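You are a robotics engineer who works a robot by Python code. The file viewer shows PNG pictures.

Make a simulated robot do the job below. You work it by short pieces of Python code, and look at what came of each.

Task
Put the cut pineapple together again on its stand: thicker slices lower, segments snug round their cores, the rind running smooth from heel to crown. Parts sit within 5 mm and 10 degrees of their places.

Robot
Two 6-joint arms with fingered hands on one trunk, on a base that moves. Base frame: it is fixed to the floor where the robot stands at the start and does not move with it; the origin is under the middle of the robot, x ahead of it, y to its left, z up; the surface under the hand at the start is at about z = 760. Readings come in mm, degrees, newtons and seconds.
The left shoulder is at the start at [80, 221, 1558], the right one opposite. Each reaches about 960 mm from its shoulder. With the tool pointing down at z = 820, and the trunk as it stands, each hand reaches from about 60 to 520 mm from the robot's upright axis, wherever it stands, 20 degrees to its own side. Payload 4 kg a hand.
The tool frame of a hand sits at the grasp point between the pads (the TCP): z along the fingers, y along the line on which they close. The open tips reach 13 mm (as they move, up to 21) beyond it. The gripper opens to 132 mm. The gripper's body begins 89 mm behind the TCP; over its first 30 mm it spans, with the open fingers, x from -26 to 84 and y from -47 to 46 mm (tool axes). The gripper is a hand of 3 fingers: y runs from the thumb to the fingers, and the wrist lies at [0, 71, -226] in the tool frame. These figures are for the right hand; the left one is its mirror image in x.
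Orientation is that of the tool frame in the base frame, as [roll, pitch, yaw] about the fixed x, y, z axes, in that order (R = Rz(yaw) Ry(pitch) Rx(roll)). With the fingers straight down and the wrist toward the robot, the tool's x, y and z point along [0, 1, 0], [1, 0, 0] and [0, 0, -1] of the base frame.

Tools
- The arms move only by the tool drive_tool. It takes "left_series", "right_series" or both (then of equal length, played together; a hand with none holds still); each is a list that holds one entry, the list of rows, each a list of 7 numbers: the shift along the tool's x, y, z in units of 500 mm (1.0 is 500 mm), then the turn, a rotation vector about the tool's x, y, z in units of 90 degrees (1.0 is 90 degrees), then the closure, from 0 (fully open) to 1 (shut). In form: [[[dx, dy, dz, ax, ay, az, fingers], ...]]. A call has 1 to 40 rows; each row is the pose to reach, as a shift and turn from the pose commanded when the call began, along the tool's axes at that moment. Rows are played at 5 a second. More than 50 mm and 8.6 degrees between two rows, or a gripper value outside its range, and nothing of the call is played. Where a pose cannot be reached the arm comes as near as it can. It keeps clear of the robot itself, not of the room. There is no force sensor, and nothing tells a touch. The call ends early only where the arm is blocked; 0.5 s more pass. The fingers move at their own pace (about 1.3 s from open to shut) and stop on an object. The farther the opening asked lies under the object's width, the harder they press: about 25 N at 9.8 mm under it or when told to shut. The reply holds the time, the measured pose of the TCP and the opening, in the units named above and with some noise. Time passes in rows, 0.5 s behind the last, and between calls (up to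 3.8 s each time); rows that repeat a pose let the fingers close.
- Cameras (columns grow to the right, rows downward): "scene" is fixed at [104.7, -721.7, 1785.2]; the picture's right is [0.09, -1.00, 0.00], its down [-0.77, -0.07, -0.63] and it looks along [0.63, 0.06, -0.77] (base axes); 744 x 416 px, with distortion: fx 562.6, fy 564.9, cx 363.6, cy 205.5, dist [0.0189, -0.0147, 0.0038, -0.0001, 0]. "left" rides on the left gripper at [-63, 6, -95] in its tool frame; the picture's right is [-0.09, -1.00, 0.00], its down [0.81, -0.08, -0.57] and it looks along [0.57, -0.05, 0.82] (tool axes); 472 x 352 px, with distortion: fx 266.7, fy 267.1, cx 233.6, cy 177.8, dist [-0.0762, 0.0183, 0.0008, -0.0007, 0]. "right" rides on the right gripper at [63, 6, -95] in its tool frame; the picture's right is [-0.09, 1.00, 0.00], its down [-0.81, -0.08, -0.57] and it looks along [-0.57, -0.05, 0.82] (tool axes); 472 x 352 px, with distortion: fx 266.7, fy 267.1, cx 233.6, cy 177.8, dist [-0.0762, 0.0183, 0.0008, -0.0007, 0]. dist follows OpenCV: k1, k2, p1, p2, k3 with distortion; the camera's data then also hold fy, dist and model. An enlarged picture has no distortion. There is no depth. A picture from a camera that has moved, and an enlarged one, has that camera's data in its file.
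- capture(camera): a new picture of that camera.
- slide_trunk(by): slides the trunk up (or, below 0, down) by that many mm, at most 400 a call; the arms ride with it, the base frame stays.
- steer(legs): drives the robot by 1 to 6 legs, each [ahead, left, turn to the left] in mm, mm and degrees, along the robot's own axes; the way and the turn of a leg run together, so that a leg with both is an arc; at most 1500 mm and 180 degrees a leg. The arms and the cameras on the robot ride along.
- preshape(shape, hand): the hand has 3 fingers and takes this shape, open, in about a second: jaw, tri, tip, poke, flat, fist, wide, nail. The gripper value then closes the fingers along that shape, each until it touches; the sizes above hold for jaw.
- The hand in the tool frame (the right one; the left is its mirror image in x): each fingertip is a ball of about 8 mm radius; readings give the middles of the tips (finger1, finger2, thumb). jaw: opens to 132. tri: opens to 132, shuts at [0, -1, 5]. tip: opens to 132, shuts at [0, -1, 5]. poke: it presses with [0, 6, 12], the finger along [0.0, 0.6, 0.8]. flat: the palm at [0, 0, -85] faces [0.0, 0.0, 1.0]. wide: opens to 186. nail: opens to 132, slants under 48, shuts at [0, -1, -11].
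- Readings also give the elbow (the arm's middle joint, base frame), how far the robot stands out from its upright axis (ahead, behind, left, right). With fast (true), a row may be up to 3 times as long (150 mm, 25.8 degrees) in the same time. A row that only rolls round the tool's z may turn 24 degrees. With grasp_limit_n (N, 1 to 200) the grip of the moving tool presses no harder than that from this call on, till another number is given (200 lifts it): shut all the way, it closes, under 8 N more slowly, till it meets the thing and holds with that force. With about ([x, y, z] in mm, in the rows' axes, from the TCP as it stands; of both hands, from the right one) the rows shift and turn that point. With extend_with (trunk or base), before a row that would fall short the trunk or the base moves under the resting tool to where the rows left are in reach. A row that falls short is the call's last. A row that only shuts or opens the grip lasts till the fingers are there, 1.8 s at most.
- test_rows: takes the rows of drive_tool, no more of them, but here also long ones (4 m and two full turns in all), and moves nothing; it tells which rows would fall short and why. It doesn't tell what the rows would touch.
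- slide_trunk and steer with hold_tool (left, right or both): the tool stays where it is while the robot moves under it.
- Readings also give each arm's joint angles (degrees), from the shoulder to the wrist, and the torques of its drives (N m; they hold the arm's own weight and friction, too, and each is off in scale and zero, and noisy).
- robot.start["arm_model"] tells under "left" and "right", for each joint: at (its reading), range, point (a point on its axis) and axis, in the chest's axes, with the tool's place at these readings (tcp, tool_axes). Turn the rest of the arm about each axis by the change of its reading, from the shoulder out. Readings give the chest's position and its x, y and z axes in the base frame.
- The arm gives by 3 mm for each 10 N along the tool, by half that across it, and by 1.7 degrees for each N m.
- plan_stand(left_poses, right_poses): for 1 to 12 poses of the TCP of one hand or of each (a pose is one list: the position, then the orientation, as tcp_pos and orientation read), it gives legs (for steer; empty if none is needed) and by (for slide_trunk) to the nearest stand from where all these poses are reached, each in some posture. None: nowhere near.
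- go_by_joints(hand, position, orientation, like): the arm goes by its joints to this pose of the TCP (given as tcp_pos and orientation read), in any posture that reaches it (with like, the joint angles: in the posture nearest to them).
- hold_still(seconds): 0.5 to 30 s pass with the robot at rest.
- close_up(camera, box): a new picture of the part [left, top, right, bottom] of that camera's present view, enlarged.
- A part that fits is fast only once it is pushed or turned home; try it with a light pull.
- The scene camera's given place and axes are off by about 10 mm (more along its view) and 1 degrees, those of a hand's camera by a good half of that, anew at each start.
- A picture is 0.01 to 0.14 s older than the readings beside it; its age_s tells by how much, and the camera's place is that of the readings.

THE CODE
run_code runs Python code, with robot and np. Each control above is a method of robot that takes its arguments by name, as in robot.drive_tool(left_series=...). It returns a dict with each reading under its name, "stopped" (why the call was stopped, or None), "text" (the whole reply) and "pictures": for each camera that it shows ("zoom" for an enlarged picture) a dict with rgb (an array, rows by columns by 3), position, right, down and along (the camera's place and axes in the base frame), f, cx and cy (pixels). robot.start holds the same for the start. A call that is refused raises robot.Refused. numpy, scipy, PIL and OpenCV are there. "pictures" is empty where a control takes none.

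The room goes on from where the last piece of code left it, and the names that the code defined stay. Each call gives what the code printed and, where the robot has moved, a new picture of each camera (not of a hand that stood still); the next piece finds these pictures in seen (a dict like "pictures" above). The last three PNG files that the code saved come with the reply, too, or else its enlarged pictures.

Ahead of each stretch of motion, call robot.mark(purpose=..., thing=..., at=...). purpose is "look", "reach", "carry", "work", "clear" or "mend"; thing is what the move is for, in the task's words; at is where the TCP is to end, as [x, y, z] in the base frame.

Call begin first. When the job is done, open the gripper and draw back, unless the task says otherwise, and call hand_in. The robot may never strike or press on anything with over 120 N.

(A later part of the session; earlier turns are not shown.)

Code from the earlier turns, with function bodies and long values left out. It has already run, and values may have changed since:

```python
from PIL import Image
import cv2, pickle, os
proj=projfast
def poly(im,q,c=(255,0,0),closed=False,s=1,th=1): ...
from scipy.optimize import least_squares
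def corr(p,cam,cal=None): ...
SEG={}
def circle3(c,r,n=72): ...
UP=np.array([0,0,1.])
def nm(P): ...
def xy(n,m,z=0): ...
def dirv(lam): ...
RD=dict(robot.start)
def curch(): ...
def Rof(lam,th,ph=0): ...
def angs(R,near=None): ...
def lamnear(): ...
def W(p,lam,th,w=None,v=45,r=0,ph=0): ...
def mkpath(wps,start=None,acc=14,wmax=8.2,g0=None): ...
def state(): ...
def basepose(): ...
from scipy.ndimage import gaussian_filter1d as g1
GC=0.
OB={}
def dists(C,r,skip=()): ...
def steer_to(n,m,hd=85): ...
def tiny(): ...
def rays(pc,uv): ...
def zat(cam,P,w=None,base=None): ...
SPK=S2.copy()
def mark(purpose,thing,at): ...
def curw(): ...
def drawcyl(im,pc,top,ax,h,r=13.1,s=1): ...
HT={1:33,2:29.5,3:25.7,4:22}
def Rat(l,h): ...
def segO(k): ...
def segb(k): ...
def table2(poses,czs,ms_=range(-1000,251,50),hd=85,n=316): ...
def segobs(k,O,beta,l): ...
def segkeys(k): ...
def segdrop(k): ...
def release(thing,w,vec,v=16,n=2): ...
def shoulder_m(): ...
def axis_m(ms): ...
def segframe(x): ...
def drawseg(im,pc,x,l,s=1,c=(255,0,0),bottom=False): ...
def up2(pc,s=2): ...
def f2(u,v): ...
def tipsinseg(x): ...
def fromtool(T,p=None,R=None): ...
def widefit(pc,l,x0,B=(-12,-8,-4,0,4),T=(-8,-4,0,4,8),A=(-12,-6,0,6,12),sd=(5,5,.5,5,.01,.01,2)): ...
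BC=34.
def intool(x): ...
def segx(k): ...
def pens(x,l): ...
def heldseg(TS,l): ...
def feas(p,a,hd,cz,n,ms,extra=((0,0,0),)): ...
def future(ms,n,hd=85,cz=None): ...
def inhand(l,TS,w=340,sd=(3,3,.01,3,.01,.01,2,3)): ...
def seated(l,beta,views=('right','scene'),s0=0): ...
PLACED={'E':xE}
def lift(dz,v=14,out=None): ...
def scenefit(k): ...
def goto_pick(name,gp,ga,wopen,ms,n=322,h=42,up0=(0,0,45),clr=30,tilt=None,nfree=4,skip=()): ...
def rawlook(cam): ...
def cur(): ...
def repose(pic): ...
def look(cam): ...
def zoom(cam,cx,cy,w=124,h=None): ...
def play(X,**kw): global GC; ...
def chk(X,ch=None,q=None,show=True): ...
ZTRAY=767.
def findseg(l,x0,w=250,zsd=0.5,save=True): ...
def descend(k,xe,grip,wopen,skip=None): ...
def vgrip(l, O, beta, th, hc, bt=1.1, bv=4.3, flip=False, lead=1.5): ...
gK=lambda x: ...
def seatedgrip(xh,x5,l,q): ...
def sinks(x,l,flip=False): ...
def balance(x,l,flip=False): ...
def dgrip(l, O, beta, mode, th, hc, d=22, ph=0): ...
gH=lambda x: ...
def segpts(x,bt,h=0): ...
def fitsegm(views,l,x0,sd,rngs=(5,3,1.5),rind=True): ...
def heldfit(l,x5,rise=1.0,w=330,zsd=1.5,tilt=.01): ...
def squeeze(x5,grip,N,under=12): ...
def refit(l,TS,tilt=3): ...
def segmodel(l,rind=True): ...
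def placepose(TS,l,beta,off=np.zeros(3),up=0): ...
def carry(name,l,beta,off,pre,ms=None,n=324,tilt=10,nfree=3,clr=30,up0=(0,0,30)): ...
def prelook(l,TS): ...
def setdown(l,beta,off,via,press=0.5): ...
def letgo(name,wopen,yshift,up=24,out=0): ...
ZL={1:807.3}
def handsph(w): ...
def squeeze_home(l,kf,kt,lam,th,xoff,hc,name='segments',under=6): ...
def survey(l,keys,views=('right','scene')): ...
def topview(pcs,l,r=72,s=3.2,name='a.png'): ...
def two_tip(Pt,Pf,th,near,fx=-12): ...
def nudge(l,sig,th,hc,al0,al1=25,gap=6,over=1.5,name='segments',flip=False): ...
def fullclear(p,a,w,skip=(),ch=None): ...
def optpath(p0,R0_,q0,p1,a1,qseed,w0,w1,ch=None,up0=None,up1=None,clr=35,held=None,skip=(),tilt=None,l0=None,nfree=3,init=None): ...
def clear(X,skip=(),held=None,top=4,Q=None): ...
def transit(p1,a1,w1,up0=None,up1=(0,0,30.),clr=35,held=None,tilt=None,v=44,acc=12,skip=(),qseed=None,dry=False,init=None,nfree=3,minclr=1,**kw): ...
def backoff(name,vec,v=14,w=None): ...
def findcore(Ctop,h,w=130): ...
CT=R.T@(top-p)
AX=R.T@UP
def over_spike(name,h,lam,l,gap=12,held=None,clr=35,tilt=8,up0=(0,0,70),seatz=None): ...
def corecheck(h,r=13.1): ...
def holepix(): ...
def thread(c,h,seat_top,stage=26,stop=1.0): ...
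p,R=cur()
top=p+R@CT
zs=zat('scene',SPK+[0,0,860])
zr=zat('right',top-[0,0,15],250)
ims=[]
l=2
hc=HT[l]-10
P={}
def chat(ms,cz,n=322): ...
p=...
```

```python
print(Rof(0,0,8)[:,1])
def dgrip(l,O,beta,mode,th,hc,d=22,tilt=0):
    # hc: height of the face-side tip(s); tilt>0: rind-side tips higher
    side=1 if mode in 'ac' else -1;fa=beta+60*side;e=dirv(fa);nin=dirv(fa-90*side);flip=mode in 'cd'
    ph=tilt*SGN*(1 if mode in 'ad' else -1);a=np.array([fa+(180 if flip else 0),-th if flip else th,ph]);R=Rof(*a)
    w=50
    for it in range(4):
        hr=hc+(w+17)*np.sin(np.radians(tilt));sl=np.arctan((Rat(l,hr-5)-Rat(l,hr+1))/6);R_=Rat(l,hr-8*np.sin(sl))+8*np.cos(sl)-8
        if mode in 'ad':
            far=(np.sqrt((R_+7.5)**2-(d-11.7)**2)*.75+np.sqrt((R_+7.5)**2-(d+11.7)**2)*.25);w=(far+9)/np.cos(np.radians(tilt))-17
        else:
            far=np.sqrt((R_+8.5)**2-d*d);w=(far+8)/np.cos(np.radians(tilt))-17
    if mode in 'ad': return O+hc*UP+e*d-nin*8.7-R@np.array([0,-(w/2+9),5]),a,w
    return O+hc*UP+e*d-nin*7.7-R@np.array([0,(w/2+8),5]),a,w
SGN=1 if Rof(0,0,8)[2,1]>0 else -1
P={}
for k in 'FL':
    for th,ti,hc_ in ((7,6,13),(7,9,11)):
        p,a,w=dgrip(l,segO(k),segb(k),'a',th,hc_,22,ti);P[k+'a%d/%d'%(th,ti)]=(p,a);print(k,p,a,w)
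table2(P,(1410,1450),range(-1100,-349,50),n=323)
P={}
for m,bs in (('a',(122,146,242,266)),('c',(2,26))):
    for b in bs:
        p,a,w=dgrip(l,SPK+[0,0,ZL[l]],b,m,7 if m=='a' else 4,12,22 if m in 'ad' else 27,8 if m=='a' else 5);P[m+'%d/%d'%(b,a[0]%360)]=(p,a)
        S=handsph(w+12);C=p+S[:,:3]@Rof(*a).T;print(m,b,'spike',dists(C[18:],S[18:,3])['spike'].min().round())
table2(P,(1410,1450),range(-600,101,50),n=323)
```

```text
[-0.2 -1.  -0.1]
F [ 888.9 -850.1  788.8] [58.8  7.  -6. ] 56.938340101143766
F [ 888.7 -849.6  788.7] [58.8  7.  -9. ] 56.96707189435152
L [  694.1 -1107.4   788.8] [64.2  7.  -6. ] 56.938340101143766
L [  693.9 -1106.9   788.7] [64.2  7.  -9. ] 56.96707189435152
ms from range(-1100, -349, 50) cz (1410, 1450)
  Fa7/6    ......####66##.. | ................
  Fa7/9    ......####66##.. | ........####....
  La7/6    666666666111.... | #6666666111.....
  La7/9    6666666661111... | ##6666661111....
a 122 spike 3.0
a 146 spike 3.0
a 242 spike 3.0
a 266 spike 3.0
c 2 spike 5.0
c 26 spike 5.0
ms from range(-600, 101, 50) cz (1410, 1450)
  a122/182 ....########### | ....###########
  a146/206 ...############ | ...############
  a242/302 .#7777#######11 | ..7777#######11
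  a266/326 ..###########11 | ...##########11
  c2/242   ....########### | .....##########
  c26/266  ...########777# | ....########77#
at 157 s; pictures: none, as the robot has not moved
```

```python
p,R=cur();a=angs(R,lamnear());mark('carry','second core',p-[0,0,2]);play(mkpath([W(p-[0,0,2],*a[:2],ph=a[2],v=3)]))
p,R=cur();release('second core',46,-R[:,2]*30+dirv(195)*25)
l=2;k='A'
gripA=lambda x:dgrip(2,np.r_[x[:2],ZTRAY],x[3],'c',4,13,27,5)
xs,q=scenefit('A');gp,ga,gw=gripA(segx('A'));print(gp,ga,gw)
print(fullclear(gp,ga,gw+24,skip=segkeys('A'),ch=chat(-300,1410)))
```

```text
t 158.0 nmz [1044.6  -54.6  868.2] ang [194.8  15.9  -4.2] w 20.9 off [ 0.6 -0.2  0.1] []
plan rows 6 margins [ 45.  74.  46. 126.  18.  87.] err 0.1 elbow 106 lowz 868
   clear core:7@0/6 spike:12@0/21 stack:17@0/12 stand:77@0/12
t 160.5 nmz [1012.4  -65.4  897.3] ang [194.8  16.   -4.3] w 46.4 off [-0.7  0.   0.3] []
scene check A (0.18, 61, 66) [-1.   1.   0.  -1.8]
[ 985.5 -743.7  788. ] [233.3  -4.    5. ] 54.47853712542985
([(51, 'wall', 16), (60, 'B3', 12), (66, 'B1', 12)], 669, 7.0)
at 161 s; pictures: scene, right, 486_zoom.png
```

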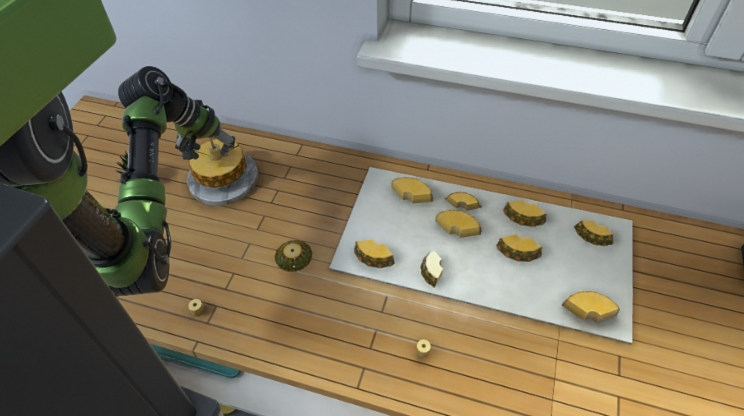

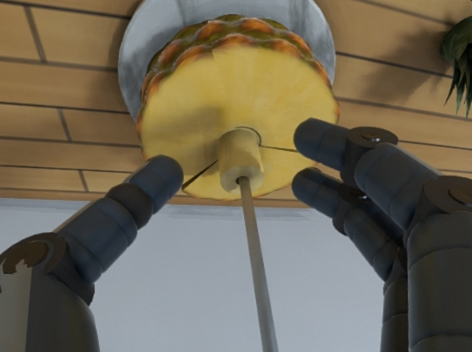

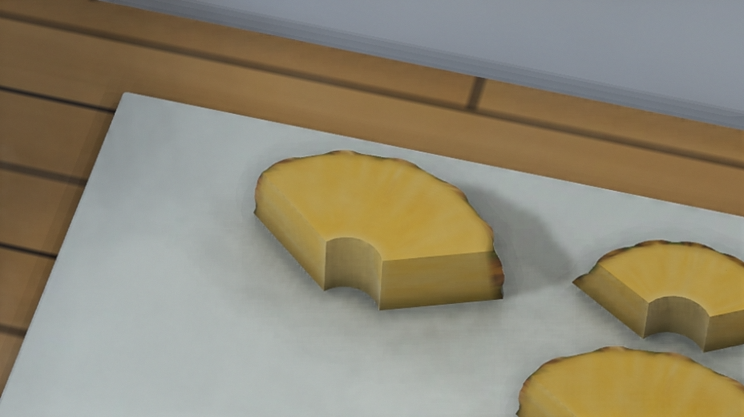

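```python
gp,ga,gw=gripA(xs)
goto_pick('second slice segment',gp,ga,gw+24,-300,n=323,h=42,up0=(*(dirv(195)[:2]*25),25),clr=25)
xe,q=findseg(2,xs);print(gripA(xe)[0]-cur()[0]);state()
```

```text
plan rows 12 margins [  7.  72.  44. 126.  17.  23.] err 0.0 elbow 30 lowz 830
   clear spike:25@0/6 stack:25@3/6 core:27@1/6 A3:45@11/12
   1008,-71,900 195/16/-4 | 1013,-119,887 202/12/-2 | 1047,-194,870 210/8/1 | 1081,-271,855 218/4/3 | 1107,-348,838 226/-1/4 | 1124,-393,832 231/-4/5
t 163.4 nmz [1125.7 -400.2  831.4] ang [231.4  -4.    5. ] w 75.6 off [0.1 0.1 1.4] []
base [ 324.9 -361.5] 85.1 t 165.4 None []
to grasp [  0.8   5.7 -43.8]
seg [ 945.8 -739.8  797.6   -8.8] (0.16, 66, 66) moved [-0.2  0.1  1.1 -0.3]
[  0.6   5.7 -43.8]
t 165.4 tcp [ 983.5 -749.7  831.8] nm [1127.6 -507.7] ang [231.1  -4.    5.2] w 75.6 q [ 100.   24.   67.  -24.  -52. -150.] chest [ 328.3 -358.  1410. ] stopped None
at 165 s; pictures: scene, right, left, a.png
```

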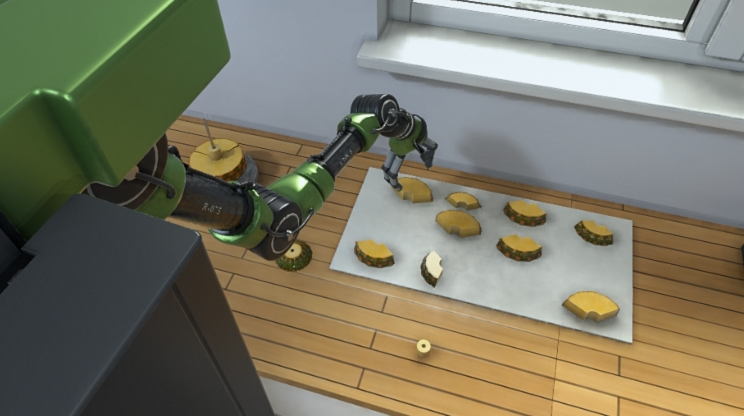

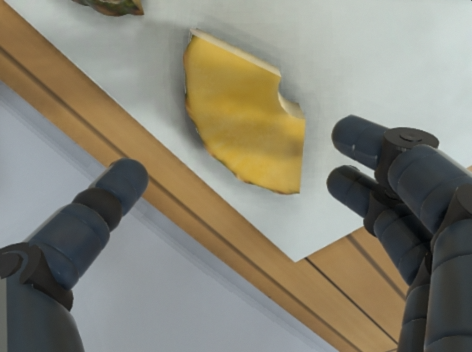

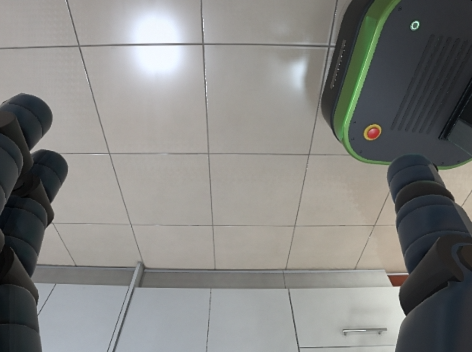

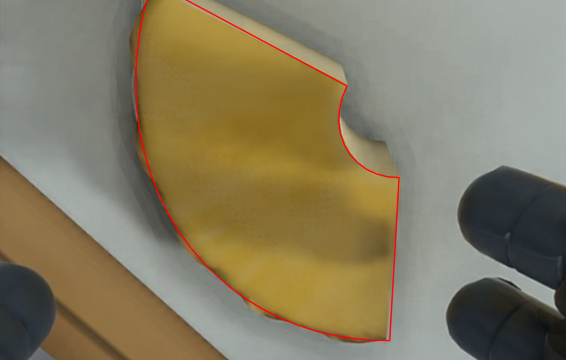

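```python
descend('A',xe,gripA,gw+24)
x5,q=findseg(2,xe,w=330);print(tipsinseg(x5));print(gripA(x5)[0]-cur()[0],gripA(x5)[1])
```

```text
plan rows 5 margins [  7.  90.  55. 135.  64.  24.] err 0.0 elbow 32 lowz 788
   clear table:6@4/6 wall:54@4/16 sill:56@0/28 B3:57@4/12
t 166.8 nmz [1127.3 -503.1  787.9] ang [231.1  -3.9   5.1] w 75.6 off [ 0.2 -1.1 -0.1] []
seg [ 945.7 -739.5  797.9   -8.9] (0.1, 63, 64) moved [-0.1  0.3  0.3 -0.2]
[[-7.6, 20.9, -17.5], [3.7, 42.6, -19.7], [79.0, -15.2, -10.2]]
[-0.2  1.3  0.1] [231.1  -4.    5. ]
at 167 s; pictures: scene, right, a.png
```

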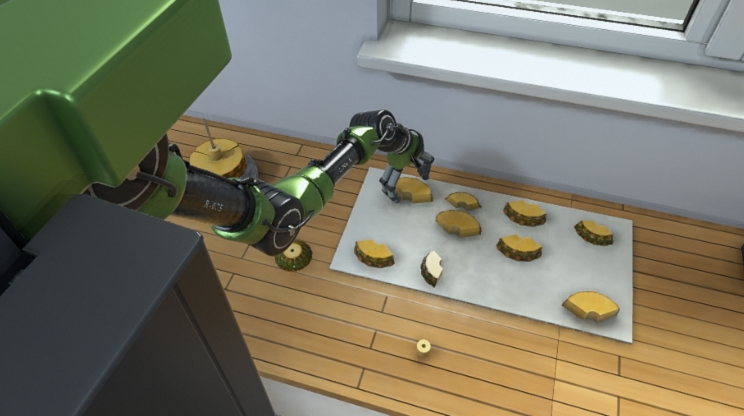

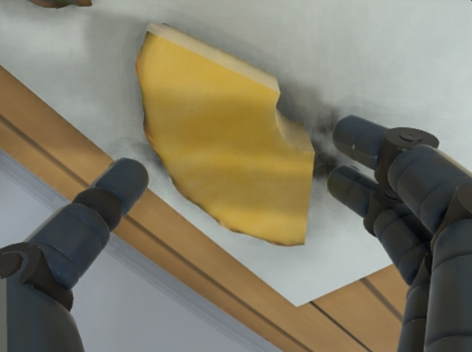

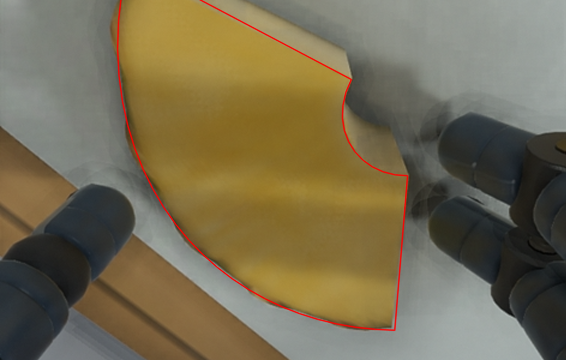

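```python
SQ=-30
squeeze(x5,gripA,10)
x6,q=heldfit(2,x5,rise=0.3)
Image.open('a.png').save('b.png')
print(RD['right_gripper_width'])
```

```text
shift [-0.2  1.3  0. ] gw 54.5
t 168.1 nmz [1126.2 -502.2  787.9] ang [231.   -3.9   5.1] w 48.2 off [-0.6 -0.1 -0. ] []
[[11.8, 33.2, 5.4], [-12.2, 32.1, 5.3], [-0.2, -32.3, 3.6]]
held [ 945.4 -739.2  797.5   -9.4   -0.    -0.     1.1] (0.06, 62, 65) moved along x 0.1 y 0.5 up -0.4 yaw -0.5 tips [[2.5, 15.5, -17.0], [15.3, 35.8, -18.4], [65.3, -5.7, -10.3]]
48.2
at 168 s; pictures: scene, right, a.png, b.png
```

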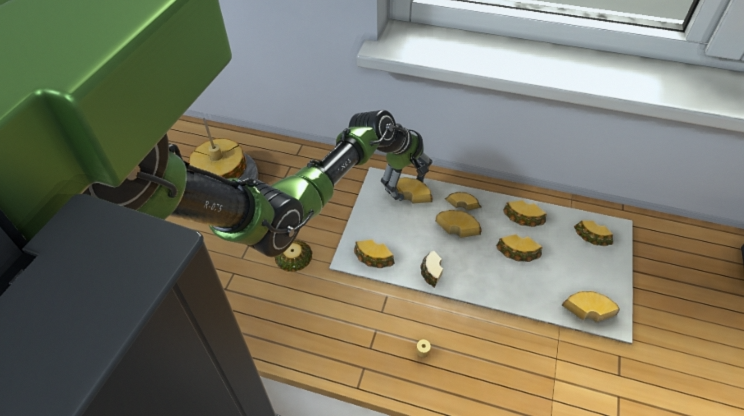

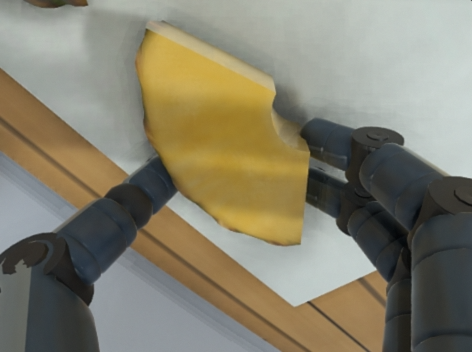

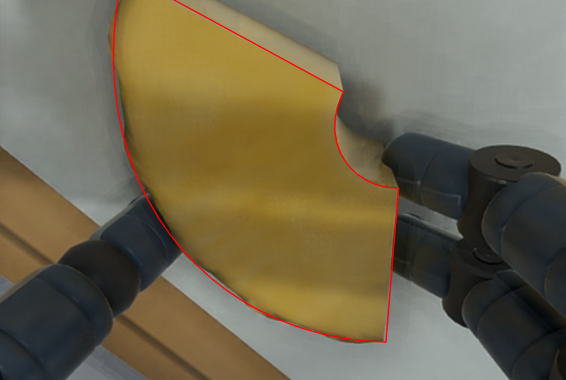

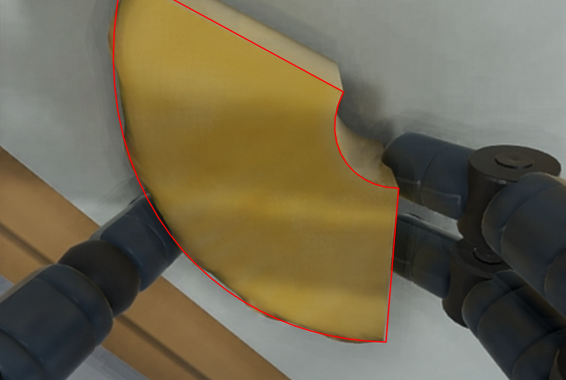

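```python
TS=intool(x6);LOFF=240;segdrop('A')
BA=26;offA=dirv(BA+30)*10
mark('carry','second slice segment',placepose(TS,2,BA,offA)[0]);play(lift(20,v=12))
x,q,pc=refit(2,TS);print(RD['right_fingertips'])
```

```text
t 169.2 nmz [1126.2 -502.6  808. ] ang [231.   -3.9   5.1] w 48.1 off [-0.1 -0.4  0.1] []
in hand change (tool) [-0.   0.1  0.6] yaw,pitch,roll [-0.  -0.5  0.5] now tilt [-0.5  0.5] sq 1.3 (0.06, 64, 65)
[[11.8, 33.2, 5.4], [-12.2, 32.1, 5.3], [-0.4, -30.7, 4.5]]
at 169 s; pictures: scene, right, a.png
```

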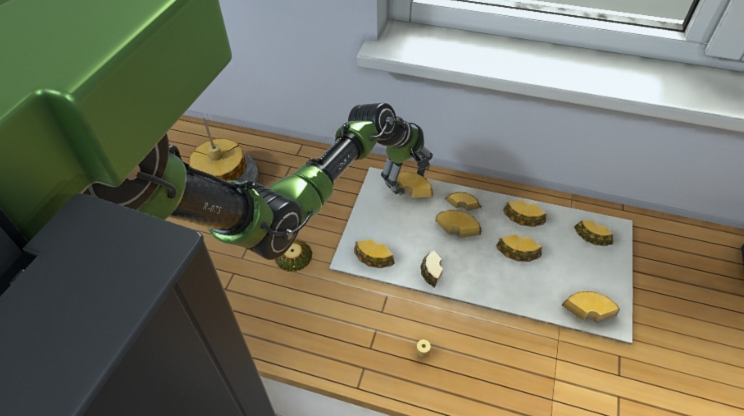

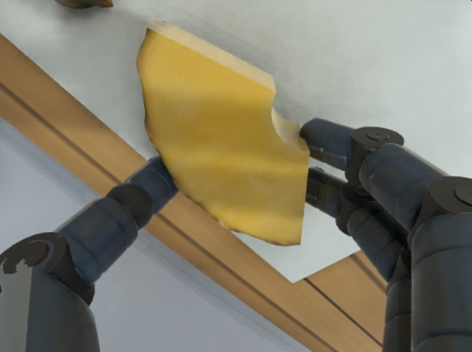

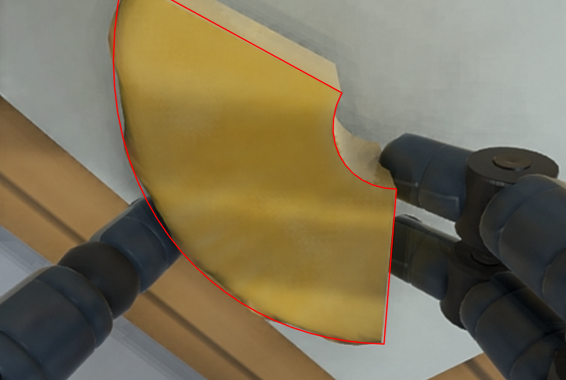

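```python
TS=intool(x);pre=dirv(BA+15)*12+UP*13
p1,a1=placepose(TS,2,BA,offA);print(nm(p1),a1,fullclear(p1,a1,48,skip=('stack',)),fullclear(p1,a1,66,skip=('stack',)))
p2,a2=placepose(TS,2,BA,offA+pre*[1,1,0],pre[2])
X=transit(p2,a2,curw(),up0=(0,0,30),up1=pre/np.linalg.norm(pre)*25,clr=25,held=heldseg(TS,2),tilt=10,nfree=3,v=40,acc=10,dry=True)
```

```text
[1080.1  -17.4  860.5] [266.5  -4.6   4.8] ([(1, 'core', 0), (8, 'spike', 23), (62, 'stand', 6)], 630, 35.0) ([(2, 'core', 0), (8, 'spike', 23), (61, 'stand', 6)], 630, 35.0)
plan rows 18 margins [  8.  87.  58. 129.  51.  26.] err 0.1 elbow 34 lowz 813
   clear core:11@17/1 stack:13@17/31 spike:14@17/23 wall:25@12/16
   1128,-498,813 231/-4/5 | 1143,-423,822 235/-4/5 | 1135,-309,835 241/-4/5 | 1133,-197,857 248/-4/5 | 1149,-86,880 254/-4/5 | 1109,-7,882 264/-4/5
at 169 s; pictures: none, as the robot has not moved
```

```python
offA=dirv(BA+30)*12
carry('second slice segment',2,BA,offA,pre,clr=28)
x,sp,pc=prelook(2,TS)
print(x[:3]-SPK,x[3])
```

```text
plan rows 18 margins [  8.  87.  57. 126.  47.  26.] err 0.0 elbow 34 lowz 813
   clear stack:13@17/31 core:13@17/1 spike:14@17/23 wall:28@12/16
   1128,-498,813 231/-4/5 | 1141,-420,823 234/-4/5 | 1133,-305,838 239/-4/5 | 1130,-191,863 243/-4/5 | 1148,-78,887 249/-3/6 | 1109,-5,883 263/-4/5
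t 173.3 nmz [1089.5   -6.7  873.5] ang [266.6  -4.4   4.7] w 47.5 off [-0.5  1.4  0. ] []
in hand change (tool) [3.1 0.7 0.3] yaw,pitch,roll [-1.5 -3.3  3. ] now tilt [-3.3  3.2] sq 2.0 (0.07, 53, 60)
spike lateral [0.3 7.1]
[ 17.5  12.2 882.7] 24.5496795118335
at 173 s; pictures: scene, right, a.png
```

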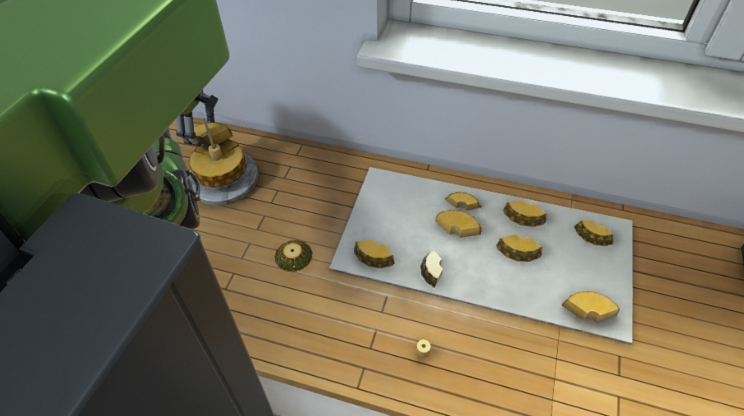

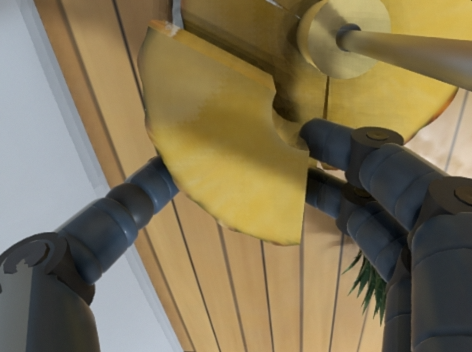

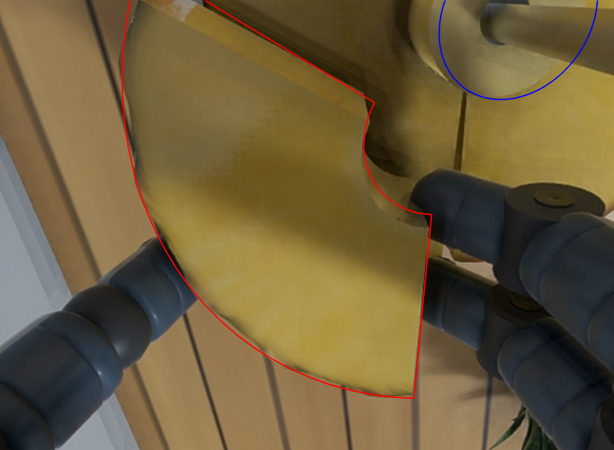

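```python
setdown(2,BA,offA,dirv(BA+15)*3+UP*4,press=0.3)
x0=fromtool(TS);x0=np.r_[x0[:7],0];print(x0[:3]-SPK,x0[3:6])
zr=zat('right',segpts(x0,[22,0])[0],380);pc=corr(zr,'right');im=up2(pc,1.4);drawseg(im,pc,x0,2,1.4);poly(im,proj(pc,circle3(SPK+[0,0,ZL[3]],13.1)),(0,0,255),s=1.4);Image.fromarray(im).save('a.png')
```

```text
plan rows 4 margins [ 57.  91.  67. 131.  51.  35.] err 0.0 elbow 188 lowz 860
t 174.4 nmz [1081.4  -15.4  860.8] ang [266.6  -4.7   4.9] w 47.5 off [0.2 0.3 0.6] []
[  9.    8.4 870.1] [26.  -0.  -0.2]
at 174 s; pictures: scene, right, a.png
```

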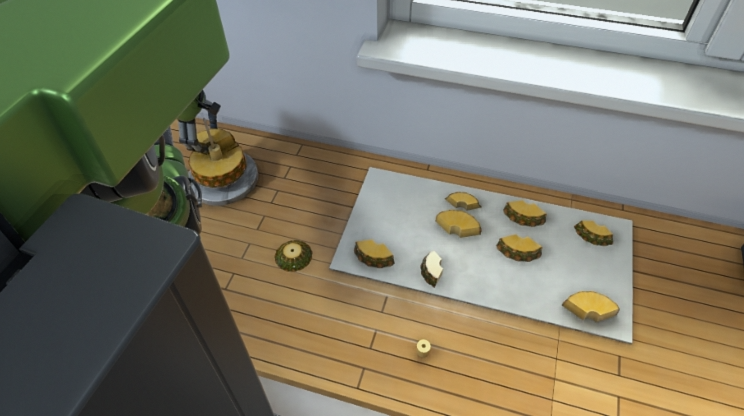

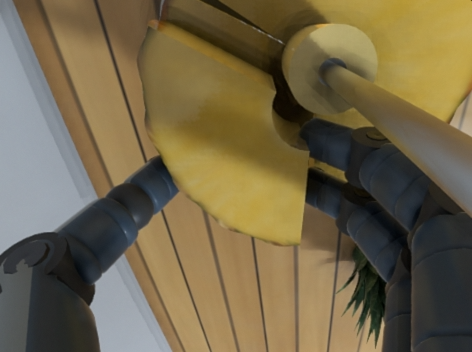

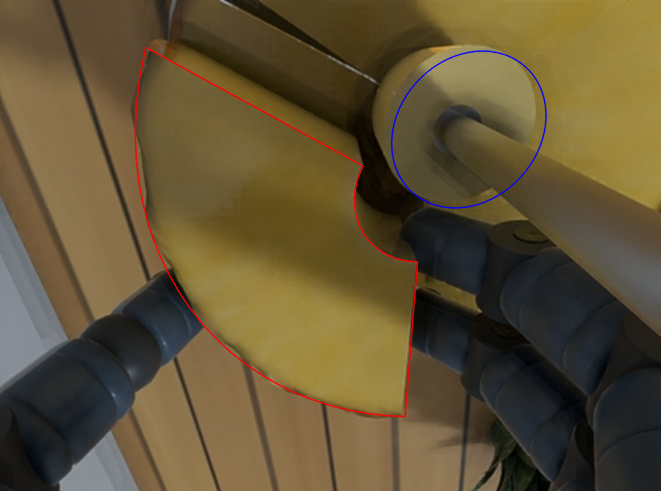

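```python
PLACED['A']=x0.copy();PLACED['A'][4:]=0
letgo('second slice segment',68,0,up=30)
segobs('A',np.r_[x0[:2],ZL[2]],BA,2)
P={}
for m,b,th,d,ti,off in (('c',146,4,32,5,0),('c',146,4,32,0,0),('a',266,9,22,6,12),('c',266,4,27,5,12),('a',146,10,22,6,0)):
    p,a,w=dgrip(2,SPK+[0,0,ZL[2]]+dirv(b-30)*off,b,m,th,13,d,ti);P[m+'%d/%d'%(b,a[0]%360)+'t%d'%ti]=(p,a)
    S=handsph(w+12);C=p+S[:,:3]@Rof(*a).T;print(m,b,'spike',dists(C[18:],S[18:,3])['spike'].min().round())
table2(P,(1410,1450),range(-600,101,50),n=323)
P={}
for k,m,th,d,ti in (('L','c',4,32,5),('F','a',9,22,6),('F','c',4,32,5),('L','a',9,22,9)):
    p,a,w=dgrip(2,segO(k),segb(k),m,th,13,d,ti);P[k+m]=(p,a)
table2(P,(1410,1450),range(-1000,-349,50),n=323)
pcs=survey(2,['A'])
```

```text
plan rows 6 margins [ 57.  91.  68. 131.  48.  32.] err 0.0 elbow 189 lowz 861
t 177.1 nmz [1080.8  -15.3  890.9] ang [266.6  -4.8   4.8] w 67.4 off [-0.5  0.3  0.1] []
c 146 spike 6.0
c 146 spike 11.0
a 266 spike 11.0
c 266 spike 7.0
a 146 spike 9.0
ms from range(-600, 101, 50) cz (1410, 1450)
  c146/26t5 ..########66666 | ...########6666
  c146/26t0 ..########66666 | ...#########666
  a266/326t6 ..###########11 | ..###########11
  c266/146t5 ......6666666## | .......66666###
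  a146/206t6 ...############ | ...############
ms from range(-1000, -349, 50) cz (1410, 1450)
  Lc       #####71111111. | #####71111111.
  Fa       .....###66#... | ..............
  Fc       ..##########11 | ...#########11
  La       66666661111... | 6666661111....
A out 9.7 side 6.3 top 870.1 beta 25.1 CoM off 11.6 (0.29, 94, 126)
at 177 s; pictures: scene, right, a.png
```

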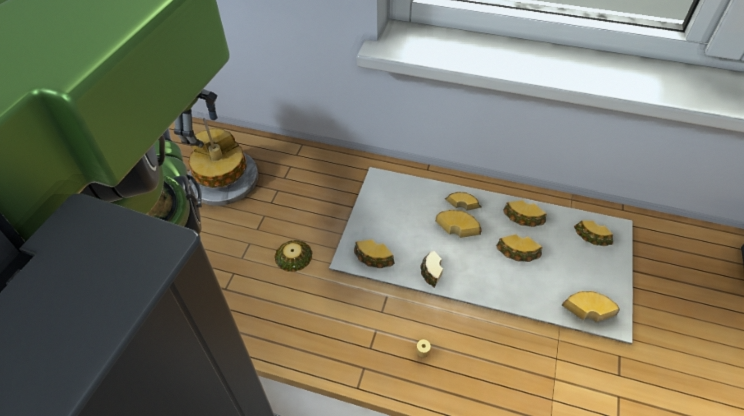

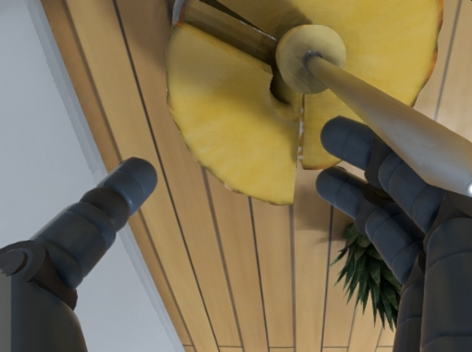

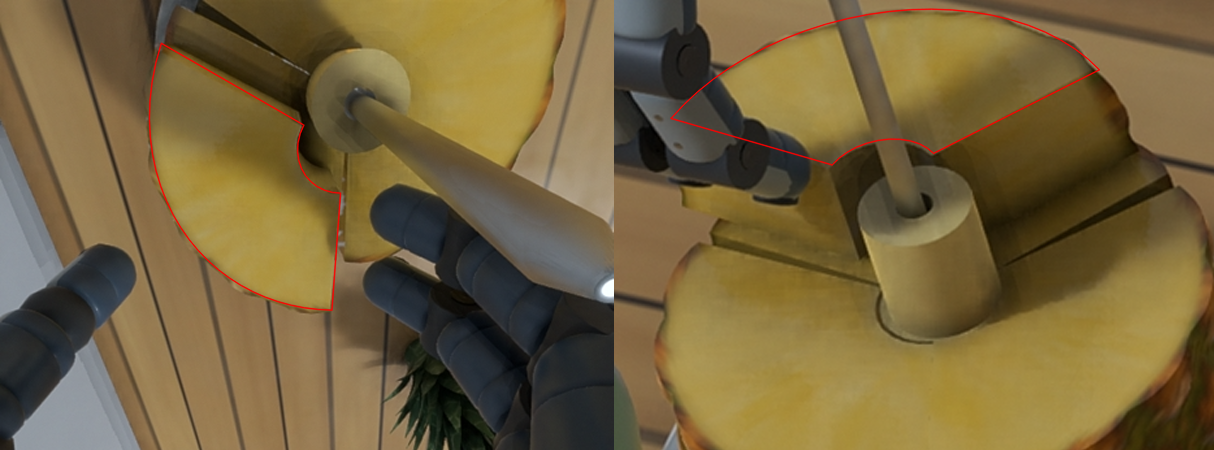

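```python
gripL=lambda x:dgrip(2,np.r_[x[:2],ZTRAY],x[3],'c',4,13,31.5,4)
xs,q=scenefit('L');gp,ga,gw=gripL(xs);print(nm(gp),ga,gw)
print(fullclear(gp,ga,gw+24,skip=segkeys('L'),ch=chat(-820,1410)))
d=xy(323,axis_m(-820))-np.r_[basepose()[0],0]
X=transit(gp+[0,0,45]-d,ga,gw+24,up0=(*(dirv(60)[:2]*25),25),up1=None,clr=28,nfree=4,dry=True);tiny()
```

```text
scene check L (0.16, 66, 66) [-0.6  0.3  0.   0.6]
[ 928.  -912.2  787.4] [244.8  -4.    4. ] 52.59478629528091
([(109, 'D0', 14), (110, 'D1', 14), (112, 'G3', 14)], 506, 14.0)
plan rows 14 margins [ 14.  55.  36. 132.  38.  12.] err 0.0 elbow 62 lowz 832
   clear A1:15@0/6 A3:15@0/6 spike:18@0/0 core:18@0/0
   1079,-12,898 266/-5/5 | 1049,-42,911 262/-4/3 | 1035,-121,899 258/-3/2 | 1019,-200,877 255/-3/3 | 982,-272,860 251/-4/3 | 951,-345,843 248/-4/3 | 934,-388,833 245/-4/4
at 177 s; pictures: none.png
```

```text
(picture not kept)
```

```python
def densify(X,k=6):
    p,R=cur();X0=np.vstack([np.r_[p,angs(R,lamnear()),GC],X]);t=np.arange(0,len(X)+1e-6,1/k);return np.stack([np.interp(t,np.arange(len(X0)),X0[:,j]) for j in range(7)],1)
c=clear(densify(X))
assert c>=12
mark('reach','second slice segment',gp);play(X);steer_to(323,axis_m(-820));print('to grasp',gp-cur()[0])
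xe,q=findseg(2,xs);print(gripL(xe)[0]-cur()[0]);state()
```

```text
clear A1:9@0/6 core:10@0/0 A3:10@0/6 A0:13@0/0
Traceback (most recent call last):
  File "code114", line 4, in <module>
    assert c>=12
           ^^^^^
AssertionError
at 177 s; pictures: none, as the robot has not moved
```

```python
c=clear(densify(X)[6:])
assert c>=12
mark('reach','second slice segment',gp);play(X);steer_to(323,axis_m(-820));print('to grasp',gp-cur()[0])
xe,q=findseg(2,xs);print(gripL(xe)[0]-cur()[0]);state()
```

```text
clear A1:15@0/6 A3:15@0/6 spike:18@0/0 core:18@0/0
t 180.9 nmz [ 929.1 -394.   831.8] ang [244.9  -4.2   4. ] w 74.1 off [-0.6 -0.4 -0.6] []
base [ 321.8 -871.7] 84.7 t 183.7 None []
to grasp [ -0.5  -2.8 -43.6]
seg [  656.  -1105.9   798.3     3.8] (0.2, 54, 65) moved [-1.2  1.5  1.8 -1.1]
[ -1.5  -2.  -43.6]
t 183.7 tcp [  698.  -1095.7   831. ] nm [ 927.8 -909.4] ang [244.5  -4.    3.9] w 74.1 q [  93.  -11.  110.  -17.  -58. -161.] chest [ 324.  -873.9 1410.8] stopped None
at 184 s; pictures: scene, right, left, a.png
```

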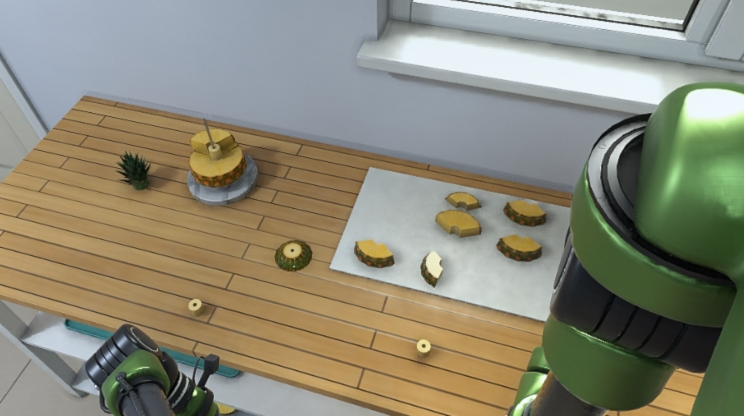

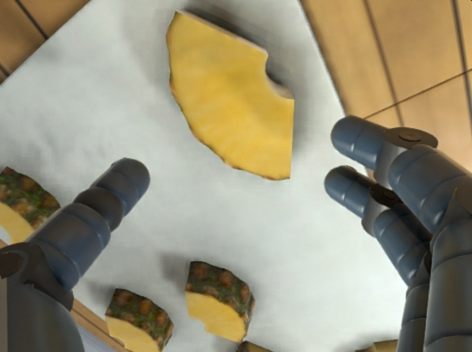

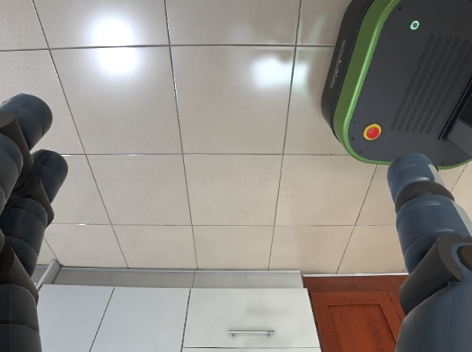

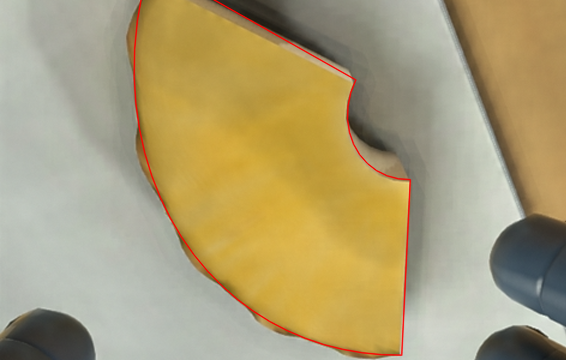

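```python
descend('L',xe,gripL,gw+24)
x5,q=findseg(2,xe,w=360);print(tipsinseg(x5));print(gripL(x5)[0]-cur()[0],gripL(x5)[1])
```

```text
plan rows 5 margins [ 15.  55.  39. 144.  58.  13.] err 0.0 elbow 65 lowz 787
   clear table:7@4/6 D0:111@4/14 D1:111@4/14 G3:113@4/14
t 185.2 nmz [ 926.1 -911.3  787.8] ang [244.   -4.2   4. ] w 74.1 off [-0.6  0.5  0.5] []
seg [  655.2 -1107.7   799.7     3.1] (0.16, 48, 61) moved [-0.8 -1.8  1.4 -0.6]
[[-7.8, 29.5, -19.0], [4.8, 48.6, -21.2], [79.1, -5.7, -12.8]]
[-0.1 -2.8 -0.5] [243.1  -4.    4. ]
at 185 s; pictures: scene, right, a.png
```

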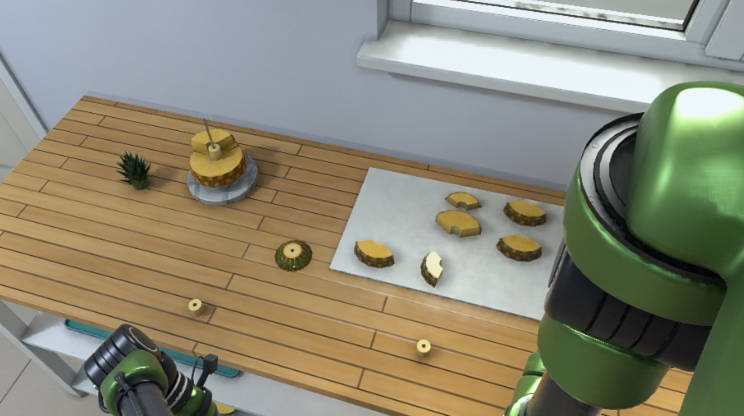

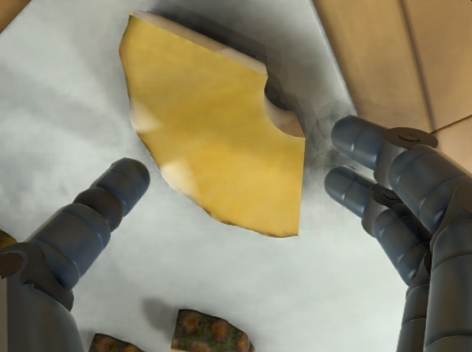

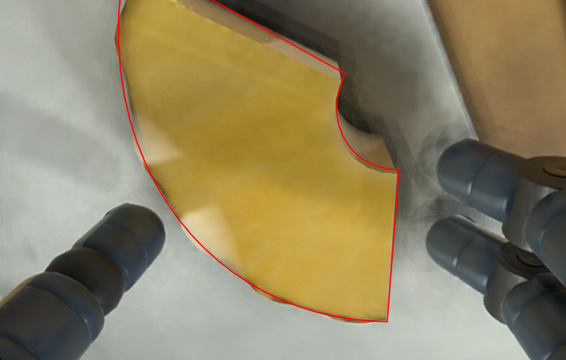

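```python
def fitsegm(views,l,x0,sd,rngs=(5,3,1.5),rind=True):
    M=segmodel(l,rind);x=np.zeros(8);x[:len(x0)]=x0;x0=x.copy();sd=np.r_[sd,[.01]*(8-len(sd))];u=np.array([np.cos(np.radians(SQ)),np.sin(np.radians(SQ))]);c=np.array([BC,0])
    imgs=[cv2.GaussianBlur(pc['rgb'],(0,0),0.7).astype(np.float32) for pc in views]
    for rng in rngs:
        us=np.arange(-rng-1,rng+1.01,0.05);data=[]
        for pc,img in zip(views,imgs):
            F=segframe(x);O=pc['position'];Pt=segpts(x,M[:,:2]);Pb=Pt-F[:,2]*HT[l];Pp=O+(Pb-O)*(((x[:3]-O)@F[:,2])/((Pb-O)@F[:,2]))[:,None];De=np.sum(((Pp-Pt)@F)[:,:2]*M[:,2:4],1)
            def prof(sh):
                P=segpts(x,(M[:,None,:2]+(us[None,:,None]+sh[:,None,None])*M[:,None,2:4]).reshape(-1,2));q=proj(pc,P).reshape(len(M),len(us),2).astype(np.float32)
                ok=(q.min((1,2))>1)&(q[...,0].max(1)<img.shape[1]-2)&(q[...,1].max(1)<img.shape[0]-2);v=cv2.remap(img,q[...,0],q[...,1],cv2.INTER_LINEAR)
                return q,ok,v
            q,ok,v=prof(0*De);gs=np.where(M[:,4:]==1,np.linalg.norm(g1(v,5,axis=1,order=1),axis=2),np.maximum(-g1(v[...,1],10,axis=1,order=1),0))
            _,ok2,v2=prof(De);g2=g1(np.linalg.norm(g1(v2,5,axis=1,order=1),axis=2),9,axis=1);two=(M[:,4]==1)&(De>0.8)&ok2
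            sc=np.where(two[:,None],np.sqrt(gs*(g2+0.05)),gs)*np.exp(-0.5*(us/(rng*1.3))**2);i=20+np.argmax(sc[:,20:-20],1);k=np.arange(len(M));ok&=gs[k,i]>0.08
            data.append((pc['position'],rays(pc,q[k,i][ok].astype(float)),M[ok]))
        def res(x):
            F=segframe(x);o=[]
            for O,D,m in data:
                P=O+D*(((x[:3]-O)@F[:,2])/(D@F[:,2]))[:,None];bt=((P-x[:3])@F)[:,:2];bt=bt+np.outer((bt-c)@u,u)*(1/(1-x[6]/100)-1);o.append(np.sum((bt-m[:,:2])*m[:,2:4],1)*m[:,4])
            return np.concatenate(o)
        def f(dx):
            e=res(x0+dx*sd)/max(0.25,rng/6);return np.r_[np.sign(e)*np.sqrt(np.log1p(e*e)),dx]
        x=x0+least_squares(f,(x-x0)/sd+1e-3).x*sd
    e=res(x);return x,(round(float(np.median(np.abs(e))),2),int((np.abs(e)<0.4).sum()),len(e))
x0=xe.copy();x0[2]=797.2
x5,q=findseg(2,x0,w=380);print(tipsinseg(x5));print(gripL(x5)[0]-cur()[0],gripL(x5)[1])
```

```text
seg [  656.8 -1106.8   797.9     4.8] (0.13, 58, 64) moved [ 0.8 -0.9  0.7  1. ]
[[-8.4, 28.6, -17.2], [4.7, 47.3, -19.3], [77.4, -9.1, -11.0]]
[ 1.3 -0.7 -0.5] [244.8  -4.    4. ]
at 185 s; pictures: a.png
```

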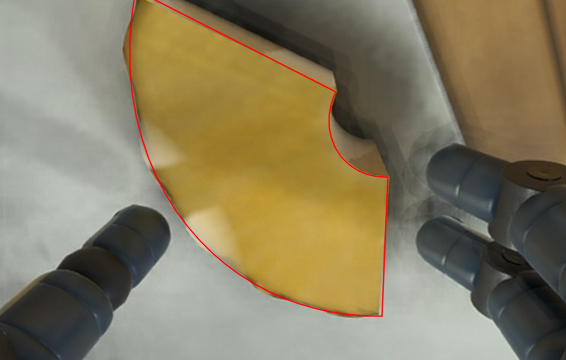

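```python
squeeze(x5,gripL,10)
x6,q=heldfit(2,x5,rise=-0.3,w=380,zsd=0.8)
```

```text
shift [ 1.3 -0.7 -0. ] gw 52.6
t 186.5 nmz [ 927.1 -911.4  787.6] ang [244.6  -4.4   4. ] w 46.3 off [-0.3  0.4 -0.2] []
[[12.1, 31.5, 4.9], [-11.1, 31.5, 4.9], [-0.1, -30.9, 4.6]]
held [  656.4 -1106.1   797.3     3.6    -0.     -0.      0.6] (0.07, 63, 64) moved along x -0.3 y 0.8 up -0.6 yaw -1.1 tips [[5.2, 19.1, -15.8], [16.4, 39.4, -17.6], [65.7, -0.1, -12.1]]
at 187 s; pictures: scene, right, a.png
```

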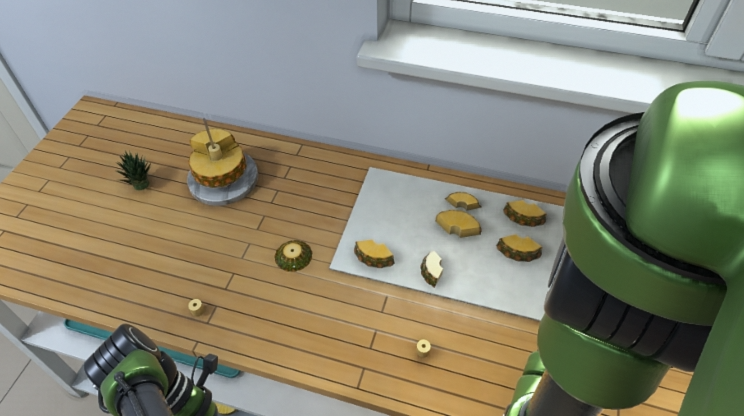

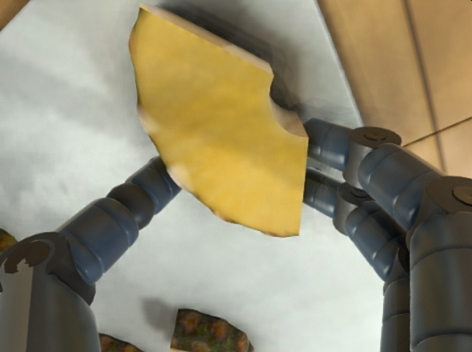

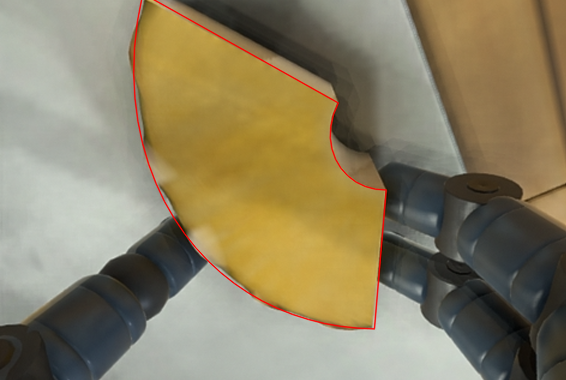

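```python
TS=intool(x6);LOFF=240;segdrop('L')
BL=146;offL=dirv(BL+45)*1.0
mark('carry','second slice segment',placepose(TS,2,BL,offL)[0]);play(lift(50,v=16))
x,q,pc=refit(2,TS);print(RD['right_fingertips'])
p1,a1=placepose(TS,2,BL,offL);a1[0]-=360;print(nm(p1),a1)
for ms in (-500,-480,-450,-400): print(ms,fullclear(p1,a1,46,skip=('stack',),ch=chat(ms,1410)),fullclear(p1+[0,0,30],a1,66,skip=('stack',),ch=chat(ms,1410)))
pF,aF,wF=dgrip(2,segO('F'),segb('F'),'a',9,13,22,7)
for ms in (-520,-500,-480,-460): print(ms,fullclear(pF,aF,wF+24,skip=segkeys('F'),ch=chat(ms,1410)),fullclear(pF+[0,0,40],aF,wF+24,skip=segkeys('F'),ch=chat(ms,1410)))
```

```text
t 187.9 nmz [ 927.5 -911.2  837.3] ang [244.6  -4.3   4. ] w 42.0 off [ 0.4  0.1 -0.3] []
in hand change (tool) [ 2.8  1.1 -1. ] yaw,pitch,roll [-4.7  2.9  7.5] now tilt [2.8 7.5] sq 1.9 (0.14, 41, 56)
[[12.0, 30.7, 5.5], [-12.1, 26.7, 5.0], [-0.2, -27.9, 3.0]]
[1004.4  -42.1  860.1] [27.  -4.4  4. ]
-500 ([(-1, 'core', 0), (7, 'spike', 24), (28, 'A0', 0)], 691, 39.0) ([(9, 'core', 0), (12, 'spike', 0), (33, 'A0', 0)], 677, 35.0)
-480 ([(-1, 'core', 0), (7, 'spike', 24), (28, 'A0', 0)], 680, 36.0) ([(9, 'core', 0), (12, 'spike', 0), (33, 'A0', 0)], 666, 32.0)
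-450 ([(-1, 'core', 0), (7, 'spike', 24), (28, 'A0', 0)], 665, 33.0) ([(9, 'core', 0), (12, 'spike', 0), (33, 'A0', 0)], 651, 29.0)
-400 ([(-1, 'core', 0), (7, 'spike', 24), (28, 'A0', 0)], 643, 27.0) ([(9, 'core', 0), (12, 'spike', 0), (33, 'A0', 0)], 628, 24.0)
-520 ([(-7, 'B0', 0), (-1, 'B2', 0), (10, 'B1', 0)], 693, 2.0) ([(6, 'sill', 28), (31, 'B0', 0), (32, 'B2', 0)], 671, -6.0)
-500 ([(-7, 'B0', 0), (-1, 'B2', 0), (10, 'B1', 0)], 696, 3.0) ([(6, 'sill', 28), (31, 'B0', 0), (32, 'B2', 0)], 674, -6.0)
-480 ([(-7, 'B0', 0), (-1, 'B2', 0), (10, 'B1', 0)], 699, 4.0) ([(6, 'sill', 28), (31, 'B0', 0), (32, 'B2', 0)], 678, -5.0)
-460 ([(-7, 'B0', 0), (-1, 'B2', 0), (10, 'B1', 0)], 704, 5.0) ([(6, 'sill', 28), (31, 'B0', 0), (32, 'B2', 0)], 682, -4.0)
at 188 s; pictures: scene, right, a.png
```

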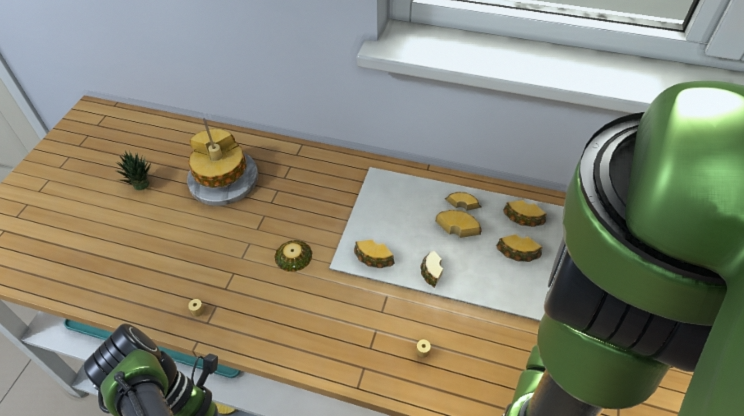

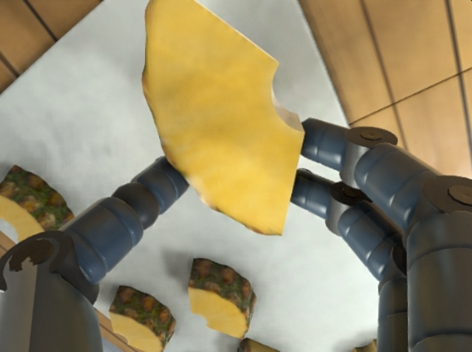

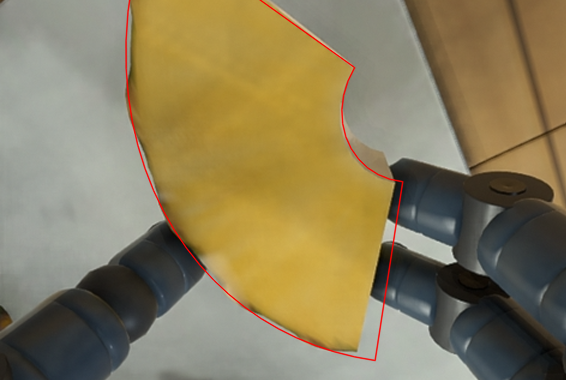

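```python
p,R=cur();a=angs(R,lamnear());mark('mend','second slice segment',np.r_[p[:2],788.3])
play(mkpath([W(np.r_[p[:2],796],*a[:2],ph=a[2],v=18),W(np.r_[p[:2],788.3],*a[:2],ph=a[2],v=5)]))
x0=x6.copy();x0[3]-=9;x0[:3]+=R[:,0]*[1,1,0]*4
zr=zat('right',segpts(x0,[28,0])[0],400);pc=corr(zr,'right');x,q=widefit(pc,2,x0,B=(-9,9),T=(-9,9),A=(-14,14),sd=(5,5,.7,5,2,2,2));print(x,q,tipsinseg(x),RD['right_fingertips'])
im=up2(pc,1.2);drawseg(im,pc,x,2,1.2);Image.fromarray(im).save('a.png')
```

```text
t 189.5 nmz [ 930.  -910.9  789.1] ang [244.6  -4.2   4.3] w 41.2 off [ 2.5 -0.3  0.8] []
[  655.9 -1108.4   797.6    -4.9    -0.2     0.2     0.5     0. ] (0.06, 56, 58) [[5.5, 22.1, -16.1], [17.6, 43.3, -16.4], [65.5, 13.0, -10.4]] [[12.3, 30.8, 6.2], [-11.7, 26.7, 4.9], [0.4, -29.0, 3.9]]
at 190 s; pictures: scene, right, a.png
```

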